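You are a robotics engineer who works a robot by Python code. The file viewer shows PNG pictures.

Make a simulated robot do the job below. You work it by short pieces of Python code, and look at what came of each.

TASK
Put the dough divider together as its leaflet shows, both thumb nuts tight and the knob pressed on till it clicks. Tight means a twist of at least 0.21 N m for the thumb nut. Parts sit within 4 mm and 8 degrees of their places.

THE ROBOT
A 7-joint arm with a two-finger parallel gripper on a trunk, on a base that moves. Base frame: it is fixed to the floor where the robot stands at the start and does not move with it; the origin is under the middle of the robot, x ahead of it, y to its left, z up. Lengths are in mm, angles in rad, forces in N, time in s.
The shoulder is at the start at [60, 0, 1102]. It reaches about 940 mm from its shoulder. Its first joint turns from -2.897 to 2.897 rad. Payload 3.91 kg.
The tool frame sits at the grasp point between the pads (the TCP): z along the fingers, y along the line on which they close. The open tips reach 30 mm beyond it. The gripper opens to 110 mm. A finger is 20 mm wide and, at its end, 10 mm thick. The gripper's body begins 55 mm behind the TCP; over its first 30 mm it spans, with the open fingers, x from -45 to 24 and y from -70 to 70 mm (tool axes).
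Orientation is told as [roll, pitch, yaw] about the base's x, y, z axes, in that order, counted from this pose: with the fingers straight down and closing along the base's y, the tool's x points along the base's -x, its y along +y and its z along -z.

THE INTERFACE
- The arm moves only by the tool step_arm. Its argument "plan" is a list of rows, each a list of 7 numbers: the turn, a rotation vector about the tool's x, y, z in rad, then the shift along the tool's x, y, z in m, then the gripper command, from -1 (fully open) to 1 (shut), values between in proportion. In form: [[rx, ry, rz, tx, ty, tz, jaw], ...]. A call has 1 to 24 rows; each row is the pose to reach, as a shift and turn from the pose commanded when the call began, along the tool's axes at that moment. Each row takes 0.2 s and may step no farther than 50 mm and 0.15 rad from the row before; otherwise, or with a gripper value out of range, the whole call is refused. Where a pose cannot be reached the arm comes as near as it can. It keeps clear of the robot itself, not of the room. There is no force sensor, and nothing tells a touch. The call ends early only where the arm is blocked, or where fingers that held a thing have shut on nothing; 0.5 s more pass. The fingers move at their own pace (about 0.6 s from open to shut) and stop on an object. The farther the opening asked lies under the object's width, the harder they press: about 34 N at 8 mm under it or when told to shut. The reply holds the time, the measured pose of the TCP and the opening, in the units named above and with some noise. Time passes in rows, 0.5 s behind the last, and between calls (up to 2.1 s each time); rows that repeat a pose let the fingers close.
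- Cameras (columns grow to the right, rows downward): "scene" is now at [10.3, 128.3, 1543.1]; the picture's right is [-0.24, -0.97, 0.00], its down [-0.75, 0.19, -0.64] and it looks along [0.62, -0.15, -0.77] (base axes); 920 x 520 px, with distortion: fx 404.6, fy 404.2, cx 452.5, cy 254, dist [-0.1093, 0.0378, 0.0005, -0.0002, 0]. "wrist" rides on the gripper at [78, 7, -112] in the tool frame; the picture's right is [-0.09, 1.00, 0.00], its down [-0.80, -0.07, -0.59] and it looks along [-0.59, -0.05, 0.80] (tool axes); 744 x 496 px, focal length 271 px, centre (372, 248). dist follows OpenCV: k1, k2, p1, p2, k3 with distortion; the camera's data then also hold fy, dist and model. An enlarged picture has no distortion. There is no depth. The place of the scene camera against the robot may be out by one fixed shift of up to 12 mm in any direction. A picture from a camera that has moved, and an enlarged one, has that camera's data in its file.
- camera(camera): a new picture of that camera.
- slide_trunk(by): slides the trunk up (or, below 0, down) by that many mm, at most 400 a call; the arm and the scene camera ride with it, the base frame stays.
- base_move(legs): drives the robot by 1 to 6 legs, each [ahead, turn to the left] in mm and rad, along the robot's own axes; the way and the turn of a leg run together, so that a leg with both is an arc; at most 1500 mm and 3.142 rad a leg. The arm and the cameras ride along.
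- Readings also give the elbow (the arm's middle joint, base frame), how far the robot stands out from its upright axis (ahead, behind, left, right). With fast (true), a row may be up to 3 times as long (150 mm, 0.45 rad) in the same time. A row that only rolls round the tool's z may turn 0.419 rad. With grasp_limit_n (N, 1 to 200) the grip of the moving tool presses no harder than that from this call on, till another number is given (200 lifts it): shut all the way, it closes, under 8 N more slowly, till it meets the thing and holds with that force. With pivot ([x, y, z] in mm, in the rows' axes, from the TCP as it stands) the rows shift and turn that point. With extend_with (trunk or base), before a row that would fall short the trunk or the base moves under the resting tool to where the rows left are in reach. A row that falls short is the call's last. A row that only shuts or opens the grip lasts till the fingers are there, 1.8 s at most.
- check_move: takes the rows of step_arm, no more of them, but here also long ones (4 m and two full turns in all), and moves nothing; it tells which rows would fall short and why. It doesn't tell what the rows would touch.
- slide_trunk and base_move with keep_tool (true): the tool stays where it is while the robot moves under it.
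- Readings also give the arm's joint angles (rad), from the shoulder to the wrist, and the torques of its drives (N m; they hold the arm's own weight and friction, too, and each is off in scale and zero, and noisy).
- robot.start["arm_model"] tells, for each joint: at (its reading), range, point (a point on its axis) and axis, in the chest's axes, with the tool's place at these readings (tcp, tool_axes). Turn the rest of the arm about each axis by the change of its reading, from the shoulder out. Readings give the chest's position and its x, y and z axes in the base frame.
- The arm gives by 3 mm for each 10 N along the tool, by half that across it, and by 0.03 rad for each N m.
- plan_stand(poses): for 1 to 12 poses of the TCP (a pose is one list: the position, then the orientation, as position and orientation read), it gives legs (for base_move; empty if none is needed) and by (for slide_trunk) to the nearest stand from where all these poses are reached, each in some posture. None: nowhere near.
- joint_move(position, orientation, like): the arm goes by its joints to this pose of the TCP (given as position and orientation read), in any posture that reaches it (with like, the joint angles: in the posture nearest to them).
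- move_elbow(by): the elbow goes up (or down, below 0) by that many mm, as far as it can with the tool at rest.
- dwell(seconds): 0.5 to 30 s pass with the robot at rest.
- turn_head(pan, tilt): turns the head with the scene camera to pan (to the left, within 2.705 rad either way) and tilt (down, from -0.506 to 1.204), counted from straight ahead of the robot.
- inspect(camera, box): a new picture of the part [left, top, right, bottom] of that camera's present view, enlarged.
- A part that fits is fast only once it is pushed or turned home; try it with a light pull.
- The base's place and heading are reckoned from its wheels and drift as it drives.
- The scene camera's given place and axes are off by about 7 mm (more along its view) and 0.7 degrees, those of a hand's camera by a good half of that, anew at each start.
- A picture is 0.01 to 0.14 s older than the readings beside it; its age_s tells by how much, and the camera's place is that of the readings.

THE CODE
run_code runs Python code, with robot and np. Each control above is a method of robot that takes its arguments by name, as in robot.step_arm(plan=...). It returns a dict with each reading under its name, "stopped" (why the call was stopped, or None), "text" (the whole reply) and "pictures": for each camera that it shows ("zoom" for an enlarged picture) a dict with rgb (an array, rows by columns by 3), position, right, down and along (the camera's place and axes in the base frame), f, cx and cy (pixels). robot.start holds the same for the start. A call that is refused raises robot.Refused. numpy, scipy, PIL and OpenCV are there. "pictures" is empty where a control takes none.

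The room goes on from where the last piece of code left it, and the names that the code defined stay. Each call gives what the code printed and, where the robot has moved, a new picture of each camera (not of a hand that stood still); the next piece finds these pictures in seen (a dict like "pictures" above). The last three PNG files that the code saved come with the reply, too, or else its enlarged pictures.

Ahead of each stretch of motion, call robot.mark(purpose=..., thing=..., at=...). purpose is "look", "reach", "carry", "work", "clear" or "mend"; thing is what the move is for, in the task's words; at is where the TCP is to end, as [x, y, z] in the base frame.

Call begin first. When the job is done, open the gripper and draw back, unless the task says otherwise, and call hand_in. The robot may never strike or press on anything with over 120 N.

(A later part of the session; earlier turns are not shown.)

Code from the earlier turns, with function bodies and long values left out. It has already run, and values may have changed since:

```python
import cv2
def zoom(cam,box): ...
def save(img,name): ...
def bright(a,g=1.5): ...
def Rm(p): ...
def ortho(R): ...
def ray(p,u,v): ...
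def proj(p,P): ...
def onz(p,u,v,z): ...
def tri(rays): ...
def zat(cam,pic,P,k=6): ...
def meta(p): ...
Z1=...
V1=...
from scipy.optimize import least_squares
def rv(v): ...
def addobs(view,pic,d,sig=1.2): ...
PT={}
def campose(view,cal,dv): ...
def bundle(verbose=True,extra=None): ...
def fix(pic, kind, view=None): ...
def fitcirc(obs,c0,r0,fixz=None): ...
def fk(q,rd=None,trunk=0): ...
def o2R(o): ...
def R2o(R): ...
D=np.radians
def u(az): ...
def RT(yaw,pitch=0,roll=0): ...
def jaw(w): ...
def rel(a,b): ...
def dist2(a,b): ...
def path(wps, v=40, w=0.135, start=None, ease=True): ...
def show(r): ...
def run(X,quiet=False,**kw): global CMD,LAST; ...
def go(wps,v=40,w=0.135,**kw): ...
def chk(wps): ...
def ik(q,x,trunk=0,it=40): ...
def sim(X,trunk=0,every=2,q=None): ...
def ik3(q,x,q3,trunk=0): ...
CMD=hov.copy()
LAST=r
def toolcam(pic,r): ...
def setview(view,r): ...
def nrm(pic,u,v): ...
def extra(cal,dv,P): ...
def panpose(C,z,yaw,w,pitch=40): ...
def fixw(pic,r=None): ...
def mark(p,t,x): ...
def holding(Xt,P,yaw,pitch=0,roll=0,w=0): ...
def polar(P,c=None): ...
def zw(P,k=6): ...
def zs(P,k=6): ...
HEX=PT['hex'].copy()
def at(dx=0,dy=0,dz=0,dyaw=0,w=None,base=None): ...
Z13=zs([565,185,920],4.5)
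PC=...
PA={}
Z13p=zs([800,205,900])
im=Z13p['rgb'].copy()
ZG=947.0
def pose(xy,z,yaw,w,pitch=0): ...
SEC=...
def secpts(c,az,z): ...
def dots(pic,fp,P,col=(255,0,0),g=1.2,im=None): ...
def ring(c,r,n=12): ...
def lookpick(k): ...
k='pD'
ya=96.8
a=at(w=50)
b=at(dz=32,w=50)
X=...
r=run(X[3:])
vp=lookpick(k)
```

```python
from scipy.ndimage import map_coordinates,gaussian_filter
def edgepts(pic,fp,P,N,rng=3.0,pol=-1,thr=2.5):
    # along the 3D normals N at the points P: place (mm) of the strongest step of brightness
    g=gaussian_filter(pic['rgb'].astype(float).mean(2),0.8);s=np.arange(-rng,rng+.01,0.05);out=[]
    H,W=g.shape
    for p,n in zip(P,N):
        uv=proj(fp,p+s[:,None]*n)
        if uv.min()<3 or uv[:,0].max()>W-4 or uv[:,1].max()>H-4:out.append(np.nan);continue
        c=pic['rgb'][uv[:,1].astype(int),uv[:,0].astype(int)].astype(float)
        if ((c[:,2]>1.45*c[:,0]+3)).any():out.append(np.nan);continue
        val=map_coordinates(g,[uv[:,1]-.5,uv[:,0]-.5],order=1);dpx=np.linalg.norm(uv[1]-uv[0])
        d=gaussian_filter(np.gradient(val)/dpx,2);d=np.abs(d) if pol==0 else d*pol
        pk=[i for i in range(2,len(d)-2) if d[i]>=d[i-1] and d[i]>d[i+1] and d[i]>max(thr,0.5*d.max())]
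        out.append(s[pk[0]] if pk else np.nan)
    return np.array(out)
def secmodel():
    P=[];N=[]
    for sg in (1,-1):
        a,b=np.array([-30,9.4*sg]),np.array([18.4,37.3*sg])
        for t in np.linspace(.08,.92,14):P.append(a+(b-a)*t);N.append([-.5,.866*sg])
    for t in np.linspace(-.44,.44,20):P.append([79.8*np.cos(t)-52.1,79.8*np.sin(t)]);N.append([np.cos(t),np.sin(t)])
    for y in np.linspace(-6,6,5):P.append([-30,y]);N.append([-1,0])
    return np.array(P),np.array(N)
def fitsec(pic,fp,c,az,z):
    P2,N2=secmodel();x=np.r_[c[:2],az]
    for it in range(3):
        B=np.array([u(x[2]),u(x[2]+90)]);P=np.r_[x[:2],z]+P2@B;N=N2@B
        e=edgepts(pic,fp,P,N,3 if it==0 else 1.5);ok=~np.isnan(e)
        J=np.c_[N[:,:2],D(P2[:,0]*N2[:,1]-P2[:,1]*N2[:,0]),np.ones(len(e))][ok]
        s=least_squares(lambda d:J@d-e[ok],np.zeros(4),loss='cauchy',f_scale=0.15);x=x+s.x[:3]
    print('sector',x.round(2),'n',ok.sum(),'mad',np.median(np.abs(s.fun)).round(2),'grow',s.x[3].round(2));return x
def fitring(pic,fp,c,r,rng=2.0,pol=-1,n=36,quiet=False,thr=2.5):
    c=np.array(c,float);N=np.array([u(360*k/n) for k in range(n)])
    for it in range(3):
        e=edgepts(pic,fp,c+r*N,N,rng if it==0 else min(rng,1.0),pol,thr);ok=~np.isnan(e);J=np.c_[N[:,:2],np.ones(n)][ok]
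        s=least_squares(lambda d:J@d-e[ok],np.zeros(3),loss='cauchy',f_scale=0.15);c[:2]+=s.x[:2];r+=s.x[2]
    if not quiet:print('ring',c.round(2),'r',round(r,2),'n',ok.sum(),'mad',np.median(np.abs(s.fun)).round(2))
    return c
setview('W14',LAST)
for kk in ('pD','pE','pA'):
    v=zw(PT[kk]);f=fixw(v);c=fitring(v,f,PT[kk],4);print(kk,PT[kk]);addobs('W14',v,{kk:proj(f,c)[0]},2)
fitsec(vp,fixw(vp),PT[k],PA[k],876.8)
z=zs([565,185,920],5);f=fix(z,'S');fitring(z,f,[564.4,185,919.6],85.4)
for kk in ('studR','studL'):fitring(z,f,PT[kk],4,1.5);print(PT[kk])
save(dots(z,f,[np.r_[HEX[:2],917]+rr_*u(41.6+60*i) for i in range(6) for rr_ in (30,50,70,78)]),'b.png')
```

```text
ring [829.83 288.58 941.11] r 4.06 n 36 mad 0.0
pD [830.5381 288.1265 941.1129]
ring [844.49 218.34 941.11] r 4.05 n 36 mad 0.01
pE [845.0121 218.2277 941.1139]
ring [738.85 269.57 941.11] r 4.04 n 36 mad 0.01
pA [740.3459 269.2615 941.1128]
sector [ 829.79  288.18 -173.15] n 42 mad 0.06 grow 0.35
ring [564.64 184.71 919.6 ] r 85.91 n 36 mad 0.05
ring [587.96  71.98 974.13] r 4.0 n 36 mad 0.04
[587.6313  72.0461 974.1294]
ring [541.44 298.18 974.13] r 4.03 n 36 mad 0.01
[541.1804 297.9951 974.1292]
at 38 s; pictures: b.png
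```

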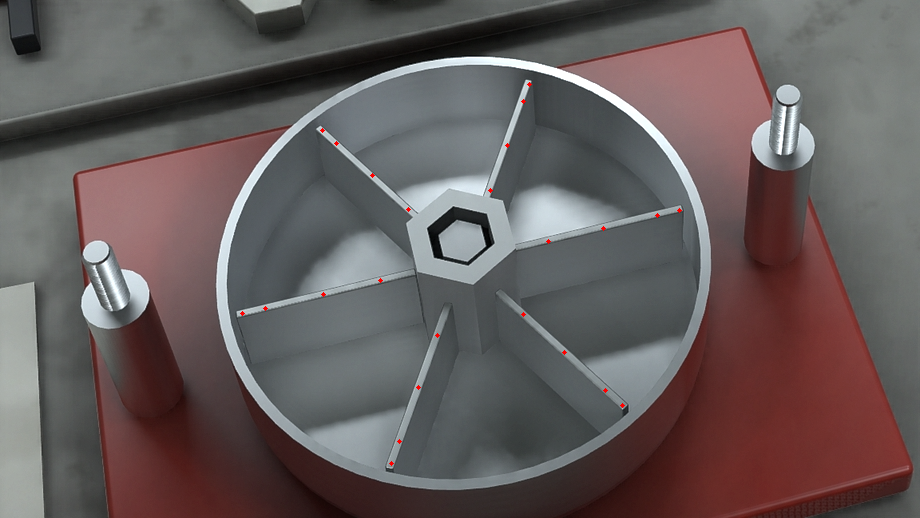

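```python
SLOT=dict(pD=131.6,pA=71.6,pE=-48.4,pB=-108.4,pF=-168.4,pC=11.6)
def wrap(a):return (a+180)%360-180
def slotc(k):return HEX+52.1*u(SLOT[k])
G={}
def grip(k):
    r=run([at(w=0)],quiet=True);v=zw(np.r_[PT[k][:2],895],2.6);f=fixw(v)
    x=fitsec(v,f,PT[k],PA[k],876.8);c=fitring(v,f,PT[k],4)
    p,R=np.array(r['position']),o2R(r['orientation'])
    G.update(s=R.T@(np.r_[x[:2],876.8]-p),t=R.T@(c-p),daz=x[2]-np.degrees(r['orientation'][2]));print('width',r['width'],G)
    assert 8<r['width']<14 and np.abs(G['s'][:2]).max()<4
def carry(k):
    c=slotc(k);y0=CMD[3];y1=y0+wrap(SLOT[k]-G['daz']-y0)
    h=holding(G['s'],np.r_[(c+1.0*u(SLOT[k]))[:2],923+13.6],y1);p0=CMD[:2].copy();d=h[:2]-p0
    mark('carry','plunger',np.r_[c[:2],968])
    go([pose(p0,985,y0,0),pose(p0+0.1*d,1046,y0+0.1*(y1-y0),0),pose(p0+0.55*d,1070,y0+0.65*(y1-y0),0),pose(p0+0.985*d,1054,y1,0),h],v=[22,34,40,34,16])
    return lookslot(k)
def lookslot(k):
    p,R=np.array(LAST['position']),o2R(LAST['orientation']);s=p+R@G['s'];az=np.degrees(LAST['orientation'][2])+G['daz']
    v=zw(s,2.0);f=fixw(v);x=fitsec(v,f,s,az,s[2])
    im=dots(v,f,secpts(x,x[2],s[2]));dots(v,f,[np.r_[HEX[:2],917.3]+rr_*u(41.6+60*i) for i in range(6) for rr_ in (30,50,70,78)],(0,255,0),im=im)
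    dots(v,f,ring([*HEX[:2],920],82,48),(0,255,0),im=im);dots(v,f,[np.r_[HEX[:2],934.2]+19.3*u(11.6+60*i) for i in range(6)],(0,255,0),im=im);save(im,'a.png')
    z=zs([565,185,930],5);fz=fix(z,'S');xs=fitsec(z,fz,s,az,s[2]);save(dots(z,fz,secpts(xs,xs[2],s[2])),'b.png')
    print('offset wrist',(x[:2]-slotc(k)[:2]).round(2),round(wrap(x[2]-SLOT[k]),2),'scene',(xs[:2]-slotc(k)[:2]).round(2),round(wrap(xs[2]-SLOT[k]),2))
    return np.r_[x[:2]-slotc(k)[:2],wrap(x[2]-SLOT[k])]
bundle(['hex','pA','pD','pE'],extra);HEX=PT['hex'].copy()
grip(k);off=carry(k)
```

```text
cost 86.6 dof 237
S [ 0.4227  8.006  22.6415 -0.0012 -0.0042  0.0038  0.0027] 
 sd [1.3663 1.2243 2.1813 0.0016 0.0017 0.0011 0.0027]
W [ 3.8333 -4.8578  2.9398  0.      0.0117  0.0024 -0.0001] 
 sd [0.3713 0.3837 0.6396 0.0014 0.0013 0.0011 0.0023]
B [0.7788 0.9341 0.0016]
outlier W0 hcBR [-2.7398  0.162 ]
hex [564.3 184.8 930. ] [0.3 0.4 0.6]
pA [740.  269.  941.2] [0.3 0.3 0.6]
pD [830.3 288.  941.2] [0.3 0.3 0.6]
pE [844.9 218.2 941.2] [0.4 0.3 0.6]
sector [ 831.92  287.47 -172.93] n 40 mad 0.07 grow 0.32
ring [832.03 287.65 941.21] r 4.09 n 23 mad 0.01
width 11.0 {'s': array([ 0.4741, -0.2256, 70.5006]), 't': array([ 0.3111, -0.4851,  6.0886]), 'daz': np.float64(-269.7620296095504)}
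t 42.2 stop None pos [529.0, 225.7, 1007.1] err [-0.3  0.7 -0. ] rot err [-0.0009 -0.0035 -0.0009] w 11.1
   q [0.77, 0.681, 1.531, 2.384, -0.887, 0.948, 0.824] tau [0.19, -10.75, 4.28, -4.58, -0.04, -0.08, -0.04] elbow [491.3, -71.9, 1397.3] chest z 1101.7
sector [ 529.39  225.15 -228.39] n 39 mad 0.06 grow 0.33
sector [ 528.63  225.73 -228.76] n 42 mad 0.08 grow 0.26
offset wrist [-0.34  1.43] 0.01 scene [-1.11  2.  ] -0.36
at 42 s; pictures: scene, wrist, a.png, b.png
```

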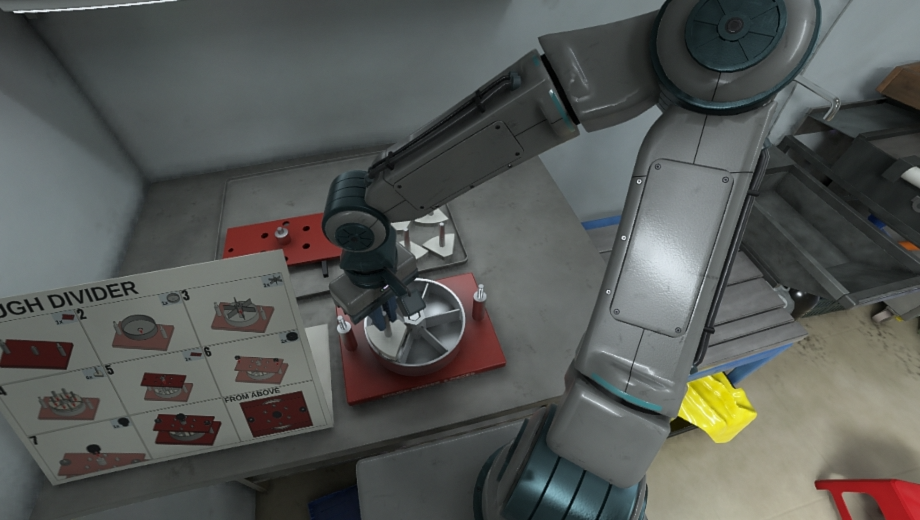

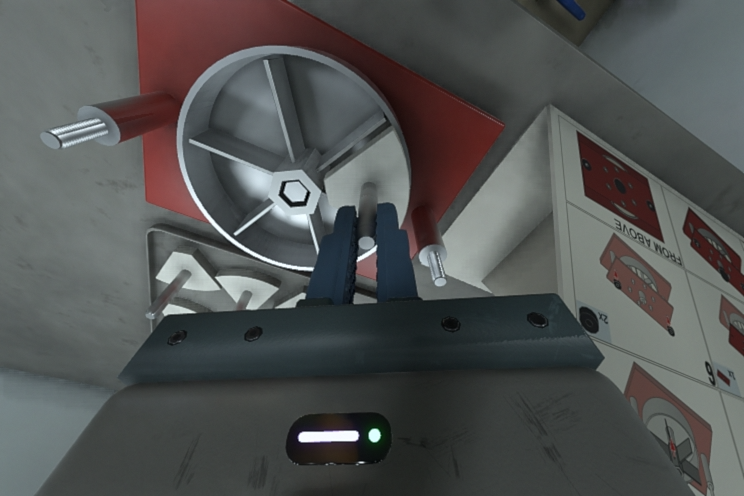

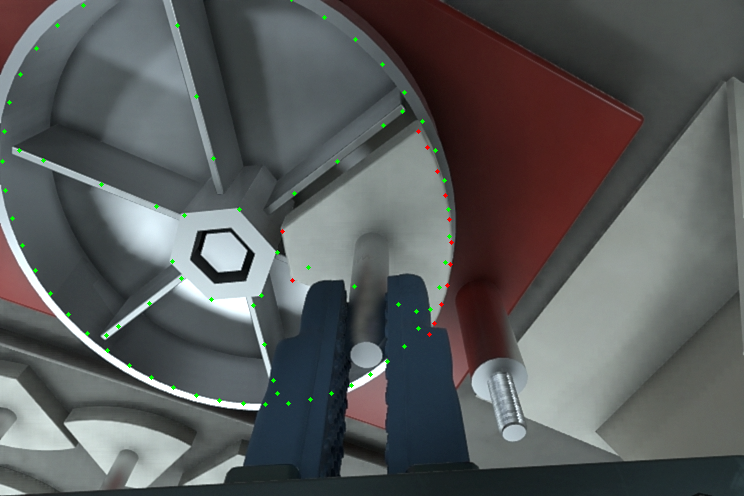

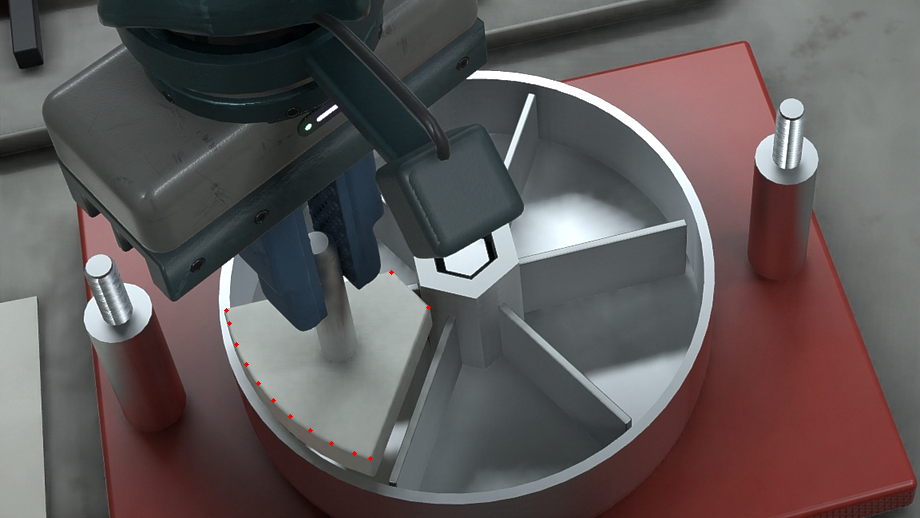

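```python
def fithex(pic,fp):
    c=HEX.copy();N=np.array([u(41.6+60*i) for i in range(6) for t in (-2.5,0,2.5)]);T=np.array([7.48*u(41.6+60*i)+t*u(131.6+60*i) for i in range(6) for t in (-2.5,0,2.5)])
    for it in range(2):
        e=edgepts(pic,fp,c+T,N,2.0);ok=~np.isnan(e)
        s=least_squares(lambda d:N[ok,:2]@d-e[ok],np.zeros(2),loss='cauchy',f_scale=0.1);c[:2]+=s.x
    print('hex off',(c-HEX)[:2].round(2),ok.sum(),np.median(np.abs(s.fun)).round(2));return c
setview('W15',LAST)
v=zw(HEX);f=fixw(v);c=fithex(v,f);addobs('W15',v,dict(hex=proj(f,c)[0]),2)
for kk in ('studR','studL'):
    v=zw(PT[kk]);f=fixw(v);c=fitring(v,f,PT[kk],4,1.2);print(kk,c-PT[kk]);addobs('W15',v,{kk:proj(f,c)[0]},2)
z=zs([565,185,930],5);f=fix(z,'S')
for kk in ('studR','studL'):print(fitring(z,f,PT[kk],4,1.5)-PT[kk])
```

```text
hex off [ 0.93 -0.72] 15 0.04
ring [588.49  70.98 974.06] r 4.02 n 36 mad 0.01
studR [ 0.9057 -0.8337  0.    ]
ring [541.94 296.94 974.06] r 4.02 n 36 mad 0.01
studL [ 0.8797 -0.7734  0.    ]
ring [588.    71.75 974.06] r 4.02 n 36 mad 0.03
[ 0.4142 -0.0641  0.    ]
ring [541.42 297.92 974.06] r 4.03 n 36 mad 0.05
[0.3607 0.2035 0.    ]
at 42 s; pictures: 137_zoom.png, 138_zoom.png, 139_zoom.png
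```

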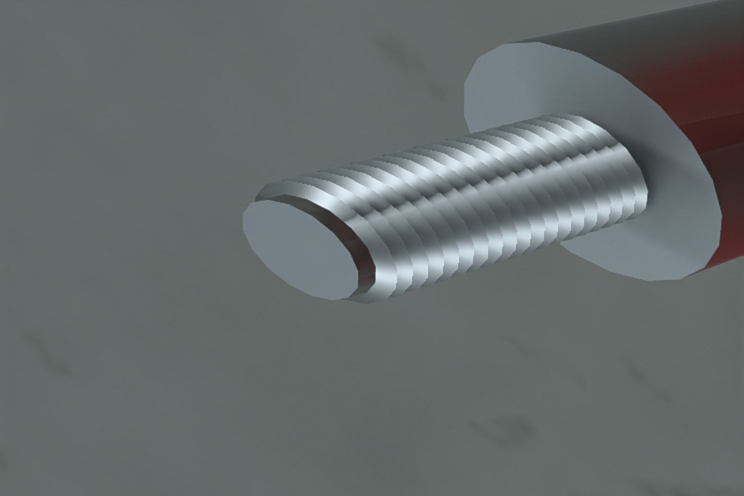

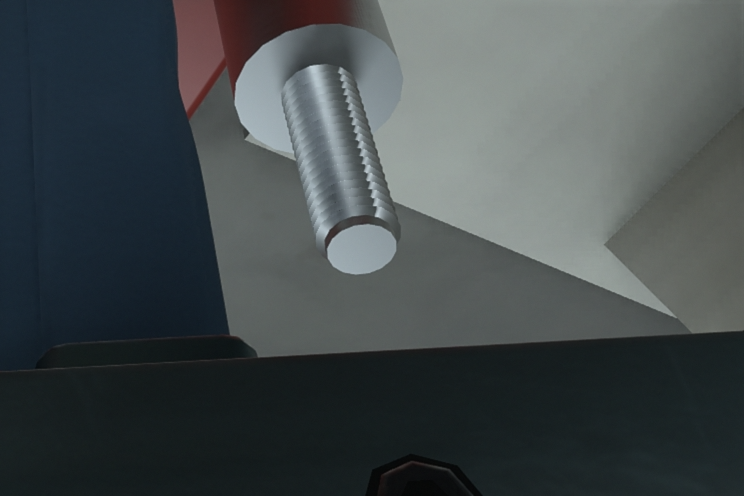

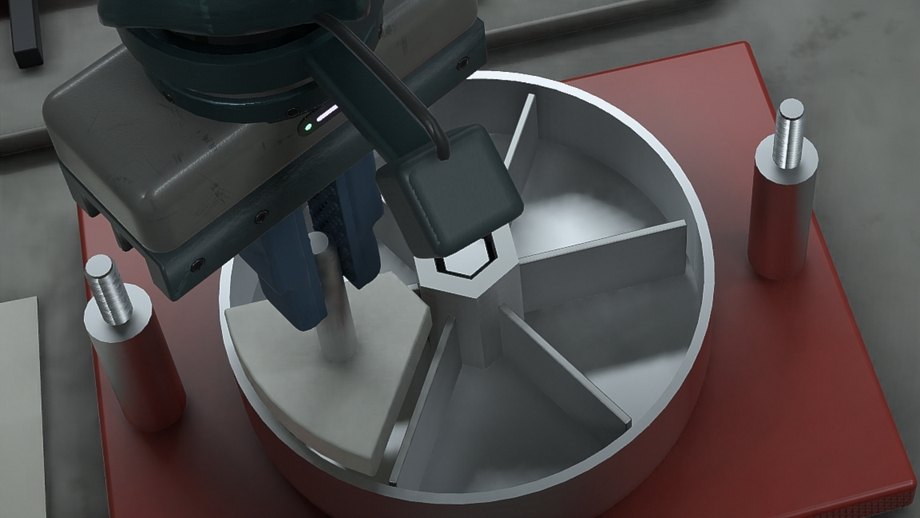

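```python
def insert(off):
    zt=967.6-CMD[2]
    r=go([at(-off[0],-off[1],-1.5,-off[2]),at(-off[0],-off[1],-12,-off[2]),at(-off[0],-off[1],zt,-off[2])],v=[2.5,5,9])
    return r
def lookslot(k,zsec=None):
    p,R=np.array(LAST['position']),o2R(LAST['orientation']);s=p+R@G['s'];az=np.degrees(LAST['orientation'][2])+G['daz']
    v=zw(s,2.0);f=fixw(v);x=fitsec(v,f,s,az,s[2])
    vh=zw(HEX);ref=(fithex(vh,fixw(vh))-HEX)[:2]
    im=dots(v,f,secpts(x,x[2],s[2]));dots(v,f,[np.r_[HEX[:2]+ref,917.3]+rr_*u(41.6+60*i) for i in range(6) for rr_ in (30,50,70,78)],(0,255,0),im=im)
    dots(v,f,[np.r_[HEX[:2]+ref,934.2]+19.3*u(11.6+60*i) for i in range(6)],(0,255,0),im=im);dots(v,f,ring(p+R@G['t'],4),im=im)
    z=zs([565,185,930],5);fz=fix(z,'S');im2=bright(z['rgb'],1.2)
    try:
        xs=fitsec(z,fz,s,az,s[2]);dots(z,fz,secpts(xs,xs[2],s[2]),im=im2);print('scene',(xs[:2]-slotc(k)[:2]).round(2),round(wrap(xs[2]-SLOT[k]),2))
    except Exception as e:print('scene fit failed')
    save(np.hstack([im,im2[:496]]),'a.png')
    off=np.r_[x[:2]-ref-slotc(k)[:2],wrap(x[2]-SLOT[k])];print('offset',off.round(2),'slip',(x[:2]-s[:2]).round(2),'z',s[2].round(1));return off
insert([-1.35,2.05,0]);lookslot(k)
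```

```text
t 44.2 stop None pos [531.8, 223.8, 966.9] err [ 1.2  0.9 -0.7] rot err [ 0.0013 -0.0015  0.0021] w 11.1
   q [0.672, 0.714, 1.377, 2.417, -1.011, 0.864, 0.902] tau [0.95, -10.62, 4.26, -3.17, 0.1, 0.13, -0.09] elbow [509.7, -58.3, 1385.8] chest z 1101.9
sector [ 530.86  223.44 -228.19] n 32 mad 0.04 grow -0.83
hex off [ 1.33 -0.3 ] 15 0.01
sector [ 519.07  225.63 -215.83] n 11 mad 0.7 grow -0.09
scene [-10.66   1.91] 12.57
offset [-0.21  0.01  0.21] slip [-0.84  0.02] z 896.4
at 44 s; pictures: scene, wrist, a.png
```

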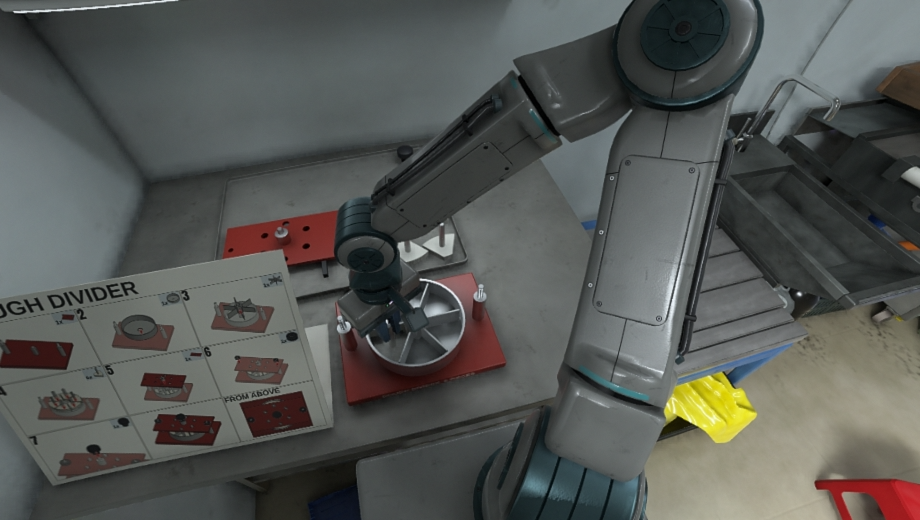

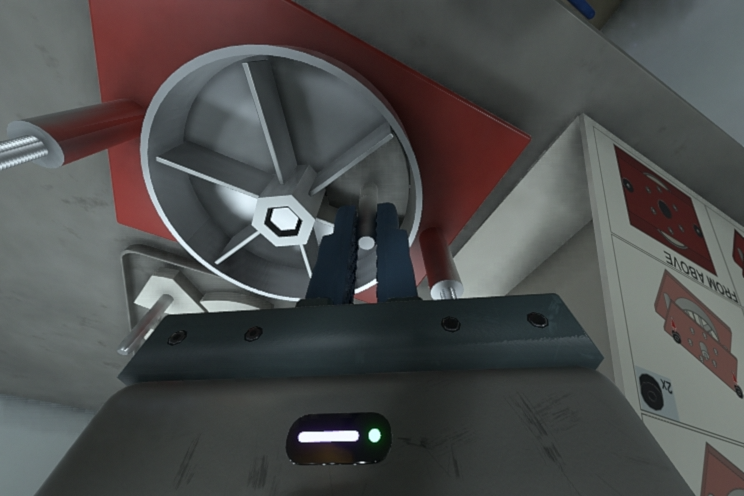

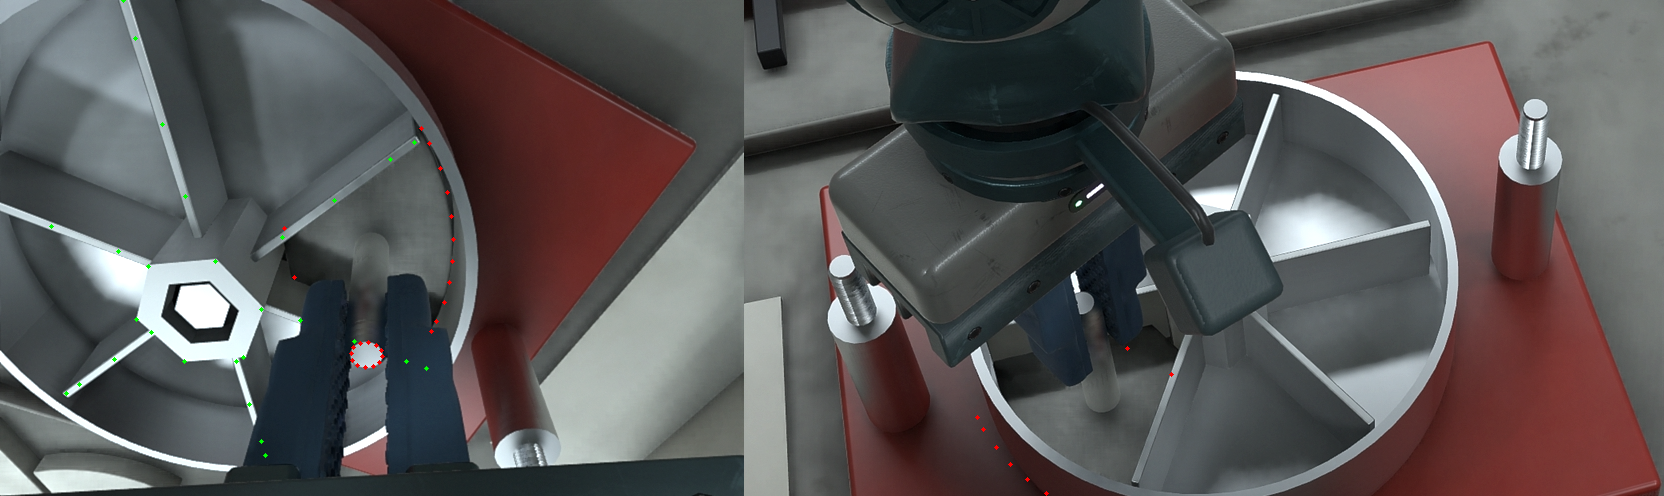

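```python
def nextpick(k,ya):
    a=at(w=24);b=at(dz=36,w=24);p0=CMD[:2].copy();d=PT[k][:2]-p0;y0=CMD[3]
    X=[a]+list(path([b,pose(p0+0.35*d,1022,y0+0.45*(ya-y0),36),pose(p0+0.95*d,1002,ya,36),pose(PT[k],975,ya,36),pose(PT[k],ZG,ya,36)],v=[20,38,42,22,14],start=a))
    mark('clear','plunger',b);run(X[:3],quiet=True);mark('reach','plunger',X[-1]);run(X[3:])
    v=lookpick(k);x=fitsec(v,fixw(v),PT[k],PA[k],876.8);print('to tcp',(x[:2]-np.array(LAST['position'][:2])).round(2))
    return x
k='pA';x=nextpick(k,12.1)
```

```text
t 48.0 stop None pos [740.5, 268.9, 947.7] err [ 0.5 -0.1  0.7] rot err [-0.0041  0.0001 -0.0032] w 34.9
   q [0.403, 0.955, 1.054, 1.738, -0.953, 1.059, 0.967] tau [0.25, -20.29, 6.3, -4.06, 0.02, -0.07, 0.0] elbow [592.5, -10.3, 1305.5] chest z 1102.5
sector [740.42 267.98  11.76] n 38 mad 0.09 grow 0.04
to tcp [-0.08 -0.92]
at 48 s; pictures: scene, wrist, a.png
```

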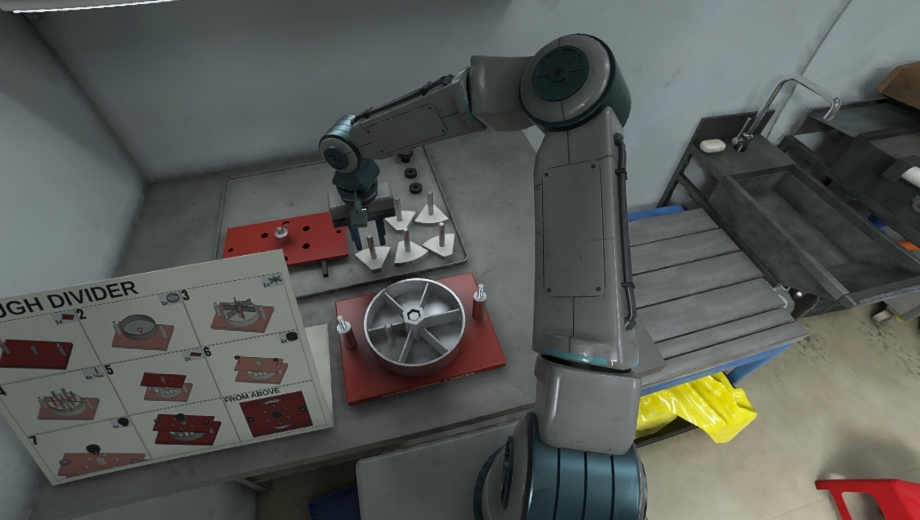

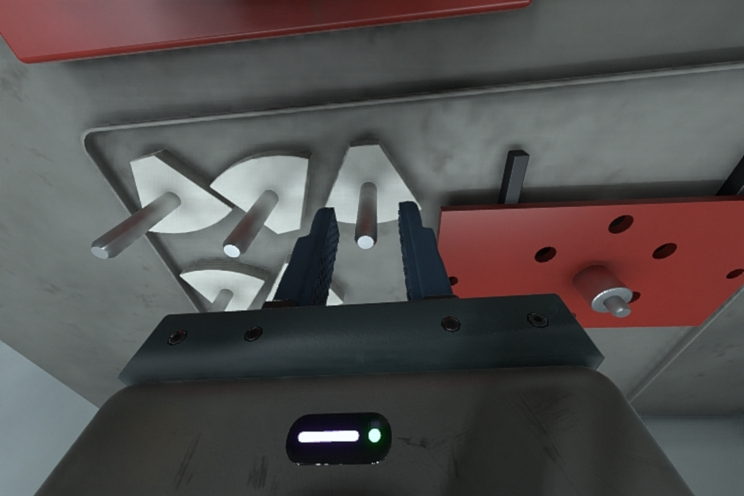

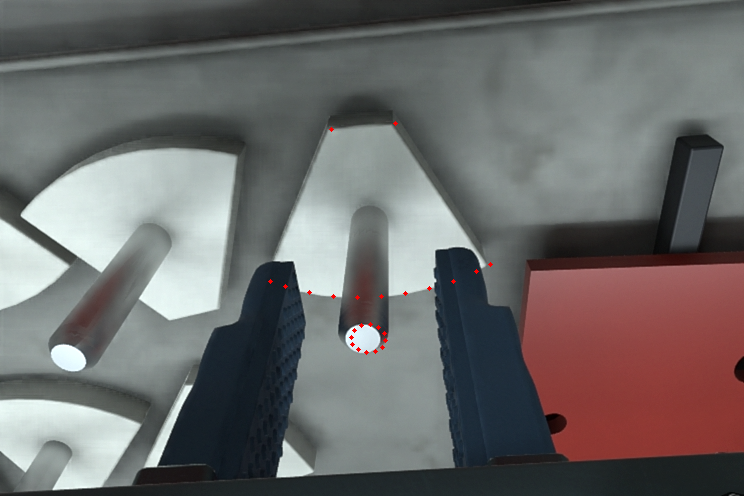

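```python
setview('W16',LAST)
for kk,rad in (('pA',4),('pB',4),('pC',4)):
    v=zw(PT[kk]);f=fixw(v);c=fitring(v,f,PT[kk],rad);addobs('W16',v,{kk:proj(f,c)[0]},2)
V16=zw(PT['pin']-[0,0,20],4);save(V16['rgb'],'b.png');R16_=LAST
def carry(k):
    c=slotc(k);y0=CMD[3];y1=y0+wrap(SLOT[k]-G['daz']-y0)
    h=holding(G['s'],np.r_[(c+0.5*u(SLOT[k]))[:2],923+13.6],y1);p0=CMD[:2].copy();d=h[:2]-p0
    mark('carry','plunger',np.r_[c[:2],968])
    go([pose(p0,985,y0,0),pose(p0+0.1*d,1046,y0+0.1*(y1-y0),0),pose(p0+0.55*d,1072,y0+0.65*(y1-y0),0),pose(p0+0.985*d,1058,y1,0),h],v=[22,34,40,34,16])
    return lookslot(k)
grip(k);off=carry(k)
```

```text
ring [740.31 267.9  941.22] r 4.02 n 36 mad 0.0
ring [754.78 198.2  941.21] r 4.03 n 36 mad 0.01
ring [764.9  127.02 941.21] r 4.02 n 36 mad 0.01
sector [740.42 268.51  11.66] n 40 mad 0.09 grow 0.03
ring [740.2  268.42 941.22] r 4.04 n 14 mad 0.03
width 10.8 {'s': array([ 0.1746, -0.1804, 70.6013]), 't': array([ 0.4095, -0.4828,  6.1824]), 'daz': np.float64(-0.20190877786147965)}
t 51.9 stop None pos [581.1, 235.7, 1007.4] err [0.3 0.8 0.2] rot err [ 0.0051 -0.0038 -0.0002] w 10.8
   q [0.719, 0.848, 1.503, 2.241, -0.998, 1.1, 0.283] tau [0.81, -13.62, 5.99, -4.14, -0.04, -0.08, 0.01] elbow [537.8, -83.7, 1350.8] chest z 1103.1
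sector [582.12 235.57  71.66] n 40 mad 0.07 grow 0.47
hex off [ 0.69 -0.74] 16 0.0
sector [581.43 236.56  71.4 ] n 43 mad 0.08 grow 0.13
scene [0.67 2.36] -0.2
offset [0.66 2.12 0.06] slip [ 0.63 -0.27] z 936.8
at 52 s; pictures: scene, wrist, b.png, a.png
```

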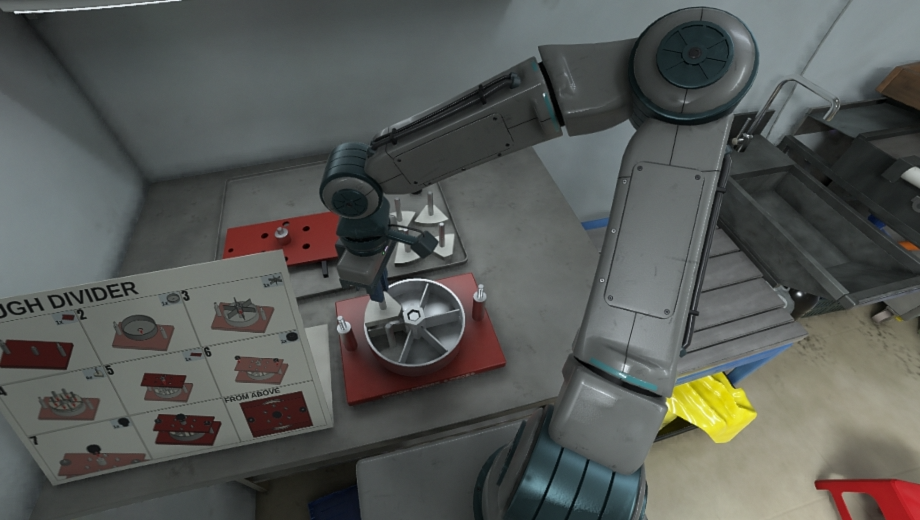

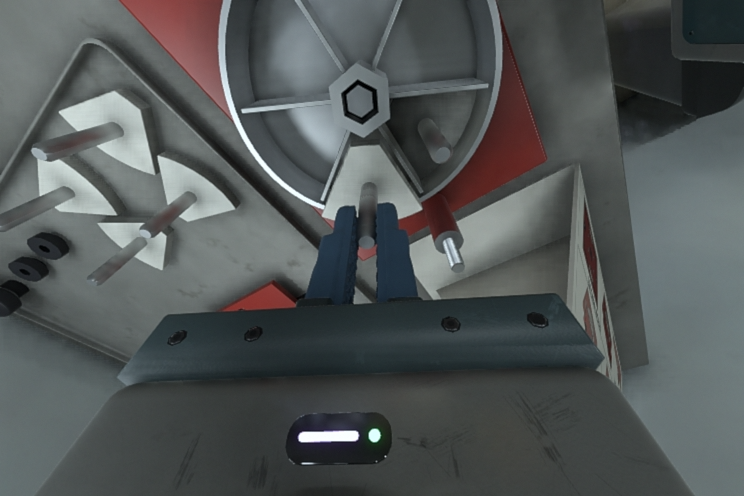

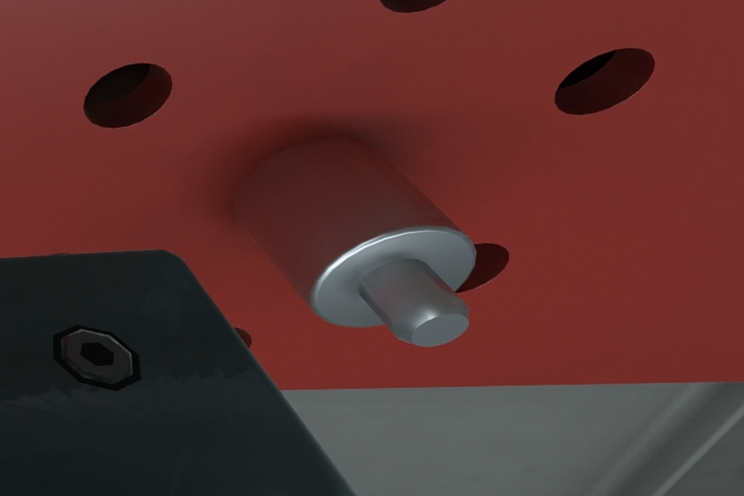

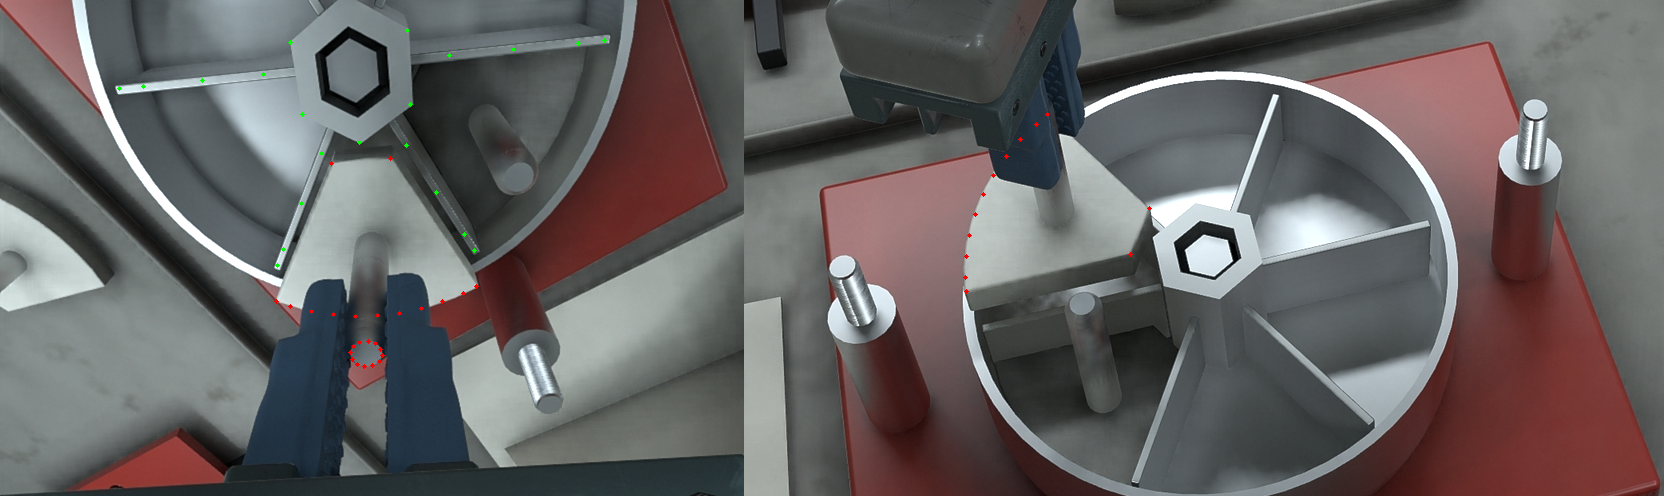

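```python
addobs('W16',V16,dict(pin=(440.5,329.5),h1=(127.5,95.5),h5=(604.5,81),boss=(393,277.5)),2)
def seated(k):
    p,R=np.array(LAST['position']),o2R(LAST['orientation']);t=p+R@G['t']
    v=zw(t);f=fixw(v);im=dots(v,f,ring(t,4,16));vh=zw(HEX);ref=(fithex(vh,fixw(vh))-HEX)[:2]
    print('stem off',(t[:2]-ref-slotc(k)[:2]).round(2),'z err',round(p[2]-CMD[2],1));save(im,'a.png')
    return abs(p[2]-CMD[2])<1.8
insert(off*[0.9,0.9,1]);seated(k)
```

```text
t 53.8 stop None pos [579.7, 233.3, 969.3] err [-0.5  0.3  1.7] rot err [ 0.0032 -0.0032  0.0009] w 10.8
   q [0.67, 0.887, 1.398, 2.278, -1.098, 1.03, 0.342] tau [0.43, -13.98, 5.75, -2.8, 0.06, 0.01, -0.04] elbow [550.9, -75.5, 1338.4] chest z 1103.1
hex off [ 0.68 -0.38] 17 0.03
stem off [-1.4  -1.04] z err 1.7
at 54 s; pictures: scene, wrist, a.png
```

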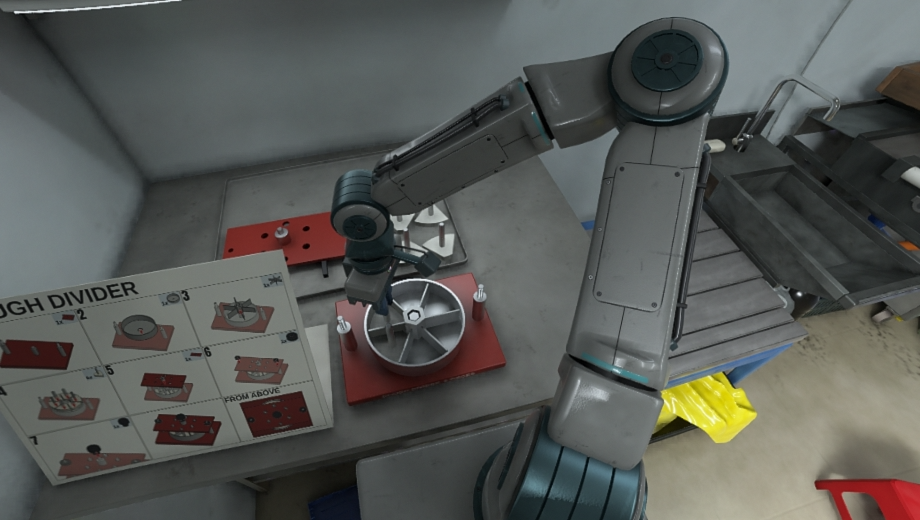

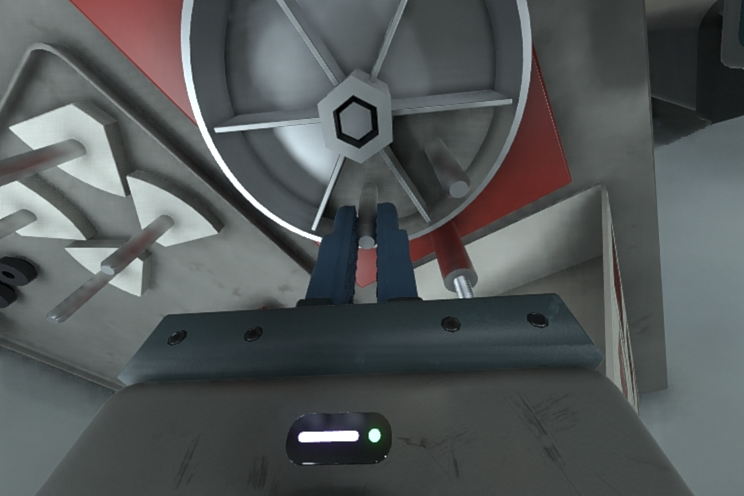

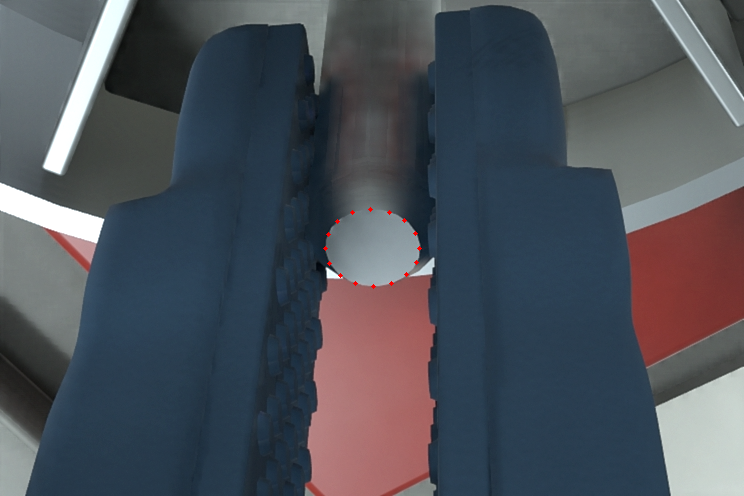

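```python
def nextpick(k,ya,fine=None):
    pre=[] if fine is None else [at(*fine)];base=CMD if fine is None else pre[0]
    a=at(w=24,base=base);b=at(dz=36,w=24,base=base);p0=CMD[:2].copy();d=PT[k][:2]-p0;y0=CMD[3]
    X=pre+[a]+list(path([b,pose(p0+0.35*d,1022,y0+0.45*(ya-y0),36),pose(p0+0.95*d,1002,ya,36),pose(PT[k],975,ya,36),pose(PT[k],ZG,ya,36)],v=[20,38,42,22,14],start=a))
    n=3+len(pre)
    mark('clear','plunger',b);run(X[:n],quiet=True);mark('reach','plunger',X[-1]);run(X[n:])
    v=lookpick(k);x=fitsec(v,fixw(v),PT[k],PA[k],876.8);print('to tcp',(x[:2]-np.array(LAST['position'][:2])).round(2))
    return x
BIAS=np.array([0.2,-1.0,0])
def carry(k):
    c=slotc(k)+BIAS;y0=CMD[3];y1=y0+wrap(SLOT[k]-G['daz']-y0)
    h=holding(G['s'],np.r_[(c+0.5*u(SLOT[k]))[:2],923+13.6],y1);p0=CMD[:2].copy();d=h[:2]-p0
    mark('carry','plunger',np.r_[c[:2],968])
    go([pose(p0,985,y0,0),pose(p0+0.1*d,1046,y0+0.1*(y1-y0),0),pose(p0+0.55*d,1072,y0+0.65*(y1-y0),0),pose(p0+0.985*d,1058,y1,0),h],v=[22,34,40,34,16])
    return lookslot(k)
k='pE';x=nextpick(k,96.8,fine=(0.8,0.5,-1.0))
```

```text
t 57.8 stop None pos [845.9, 219.3, 946.5] err [ 1.   1.1 -0.5] rot err [0.001  0.0001 0.0025] w 35.6
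   q [0.497, 1.239, 1.271, 1.401, -1.182, 1.349, -0.703] tau [0.28, -23.37, 7.94, -2.85, -0.04, -0.02, 0.02] elbow [625.8, -49.0, 1213.3] chest z 1102.0
sector [845.19 217.78   6.91] n 44 mad 0.07 grow 0.23
to tcp [-0.71 -1.52]
at 58 s; pictures: scene, wrist, a.png
```

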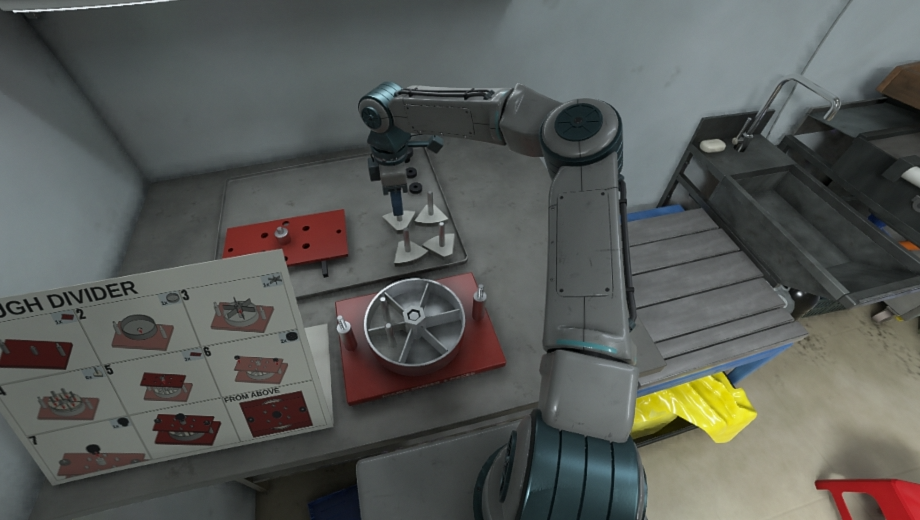

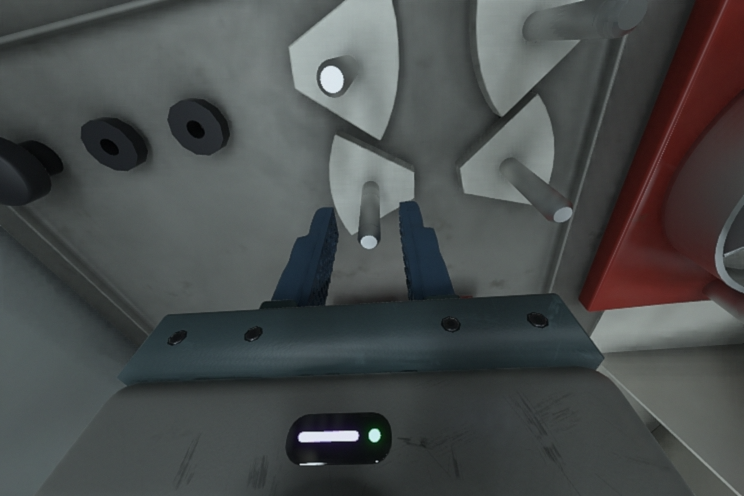

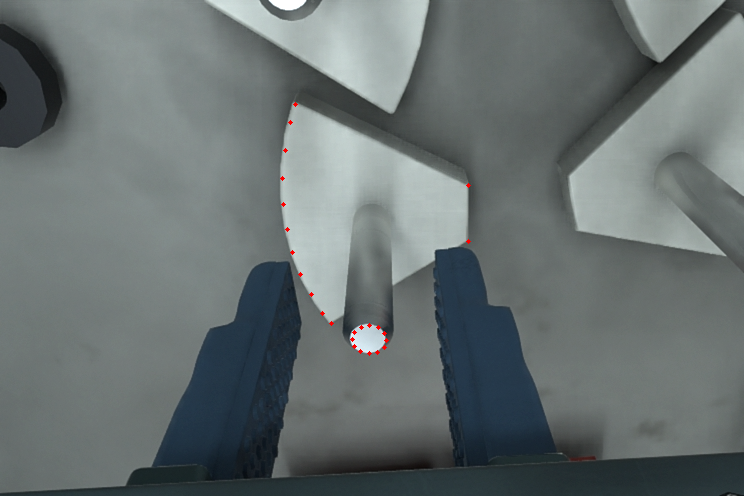

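```python
setview('W17',LAST);R17_=LAST
for kk in ('pE','pF','pB'):
    v=zw(PT[kk]);f=fixw(v);c=fitring(v,f,PT[kk],4);addobs('W17',v,{kk:proj(f,c)[0]},2)
V17={kk:zw(PT[kk]) for kk in ('nut1','nut2')};save(bright(np.hstack([V17['nut1']['rgb'],V17['nut2']['rgb']]),2),'b.png')
grip(k);off=carry(k)
```

```text
ring [845.16 217.98 941.21] r 4.02 n 36 mad 0.0
ring [859.7  148.27 941.21] r 4.01 n 36 mad 0.01
ring [754.92 199.07 941.21] r 4.01 n 36 mad 0.0
sector [845.16 217.84   6.71] n 37 mad 0.05 grow 0.25
ring [845.44 217.92 941.21] r 4.05 n 23 mad 0.01
width 10.8 {'s': array([ 0.9529, -0.15  , 69.1991]), 't': array([ 0.8451, -0.4416,  4.7873]), 'daz': np.float64(-90.23875402901899)}
t 62.1 stop None pos [599.4, 145.3, 1004.9] err [-0.7  0.1 -0.9] rot err [0.0007 0.0007 0.0008] w 11.0
   q [1.012, 0.735, 1.485, 2.311, -0.918, 0.995, 0.506] tau [-0.07, -11.22, 4.96, -4.92, -0.04, -0.02, 0.01] elbow [472.5, -134.4, 1382.7] chest z 1102.5
sector [599.1  144.57 -48.82] n 32 mad 0.04 grow -0.03
hex off [ 0.34 -0.81] 16 0.04
sector [599.73 145.06 -48.14] n 42 mad 0.11 grow 0.08
scene [ 0.82 -0.74] 0.26
offset [-0.16 -0.43 -0.42] slip [ 0.35 -0.04] z 935.7
at 62 s; pictures: scene, wrist, b.png, a.png
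```

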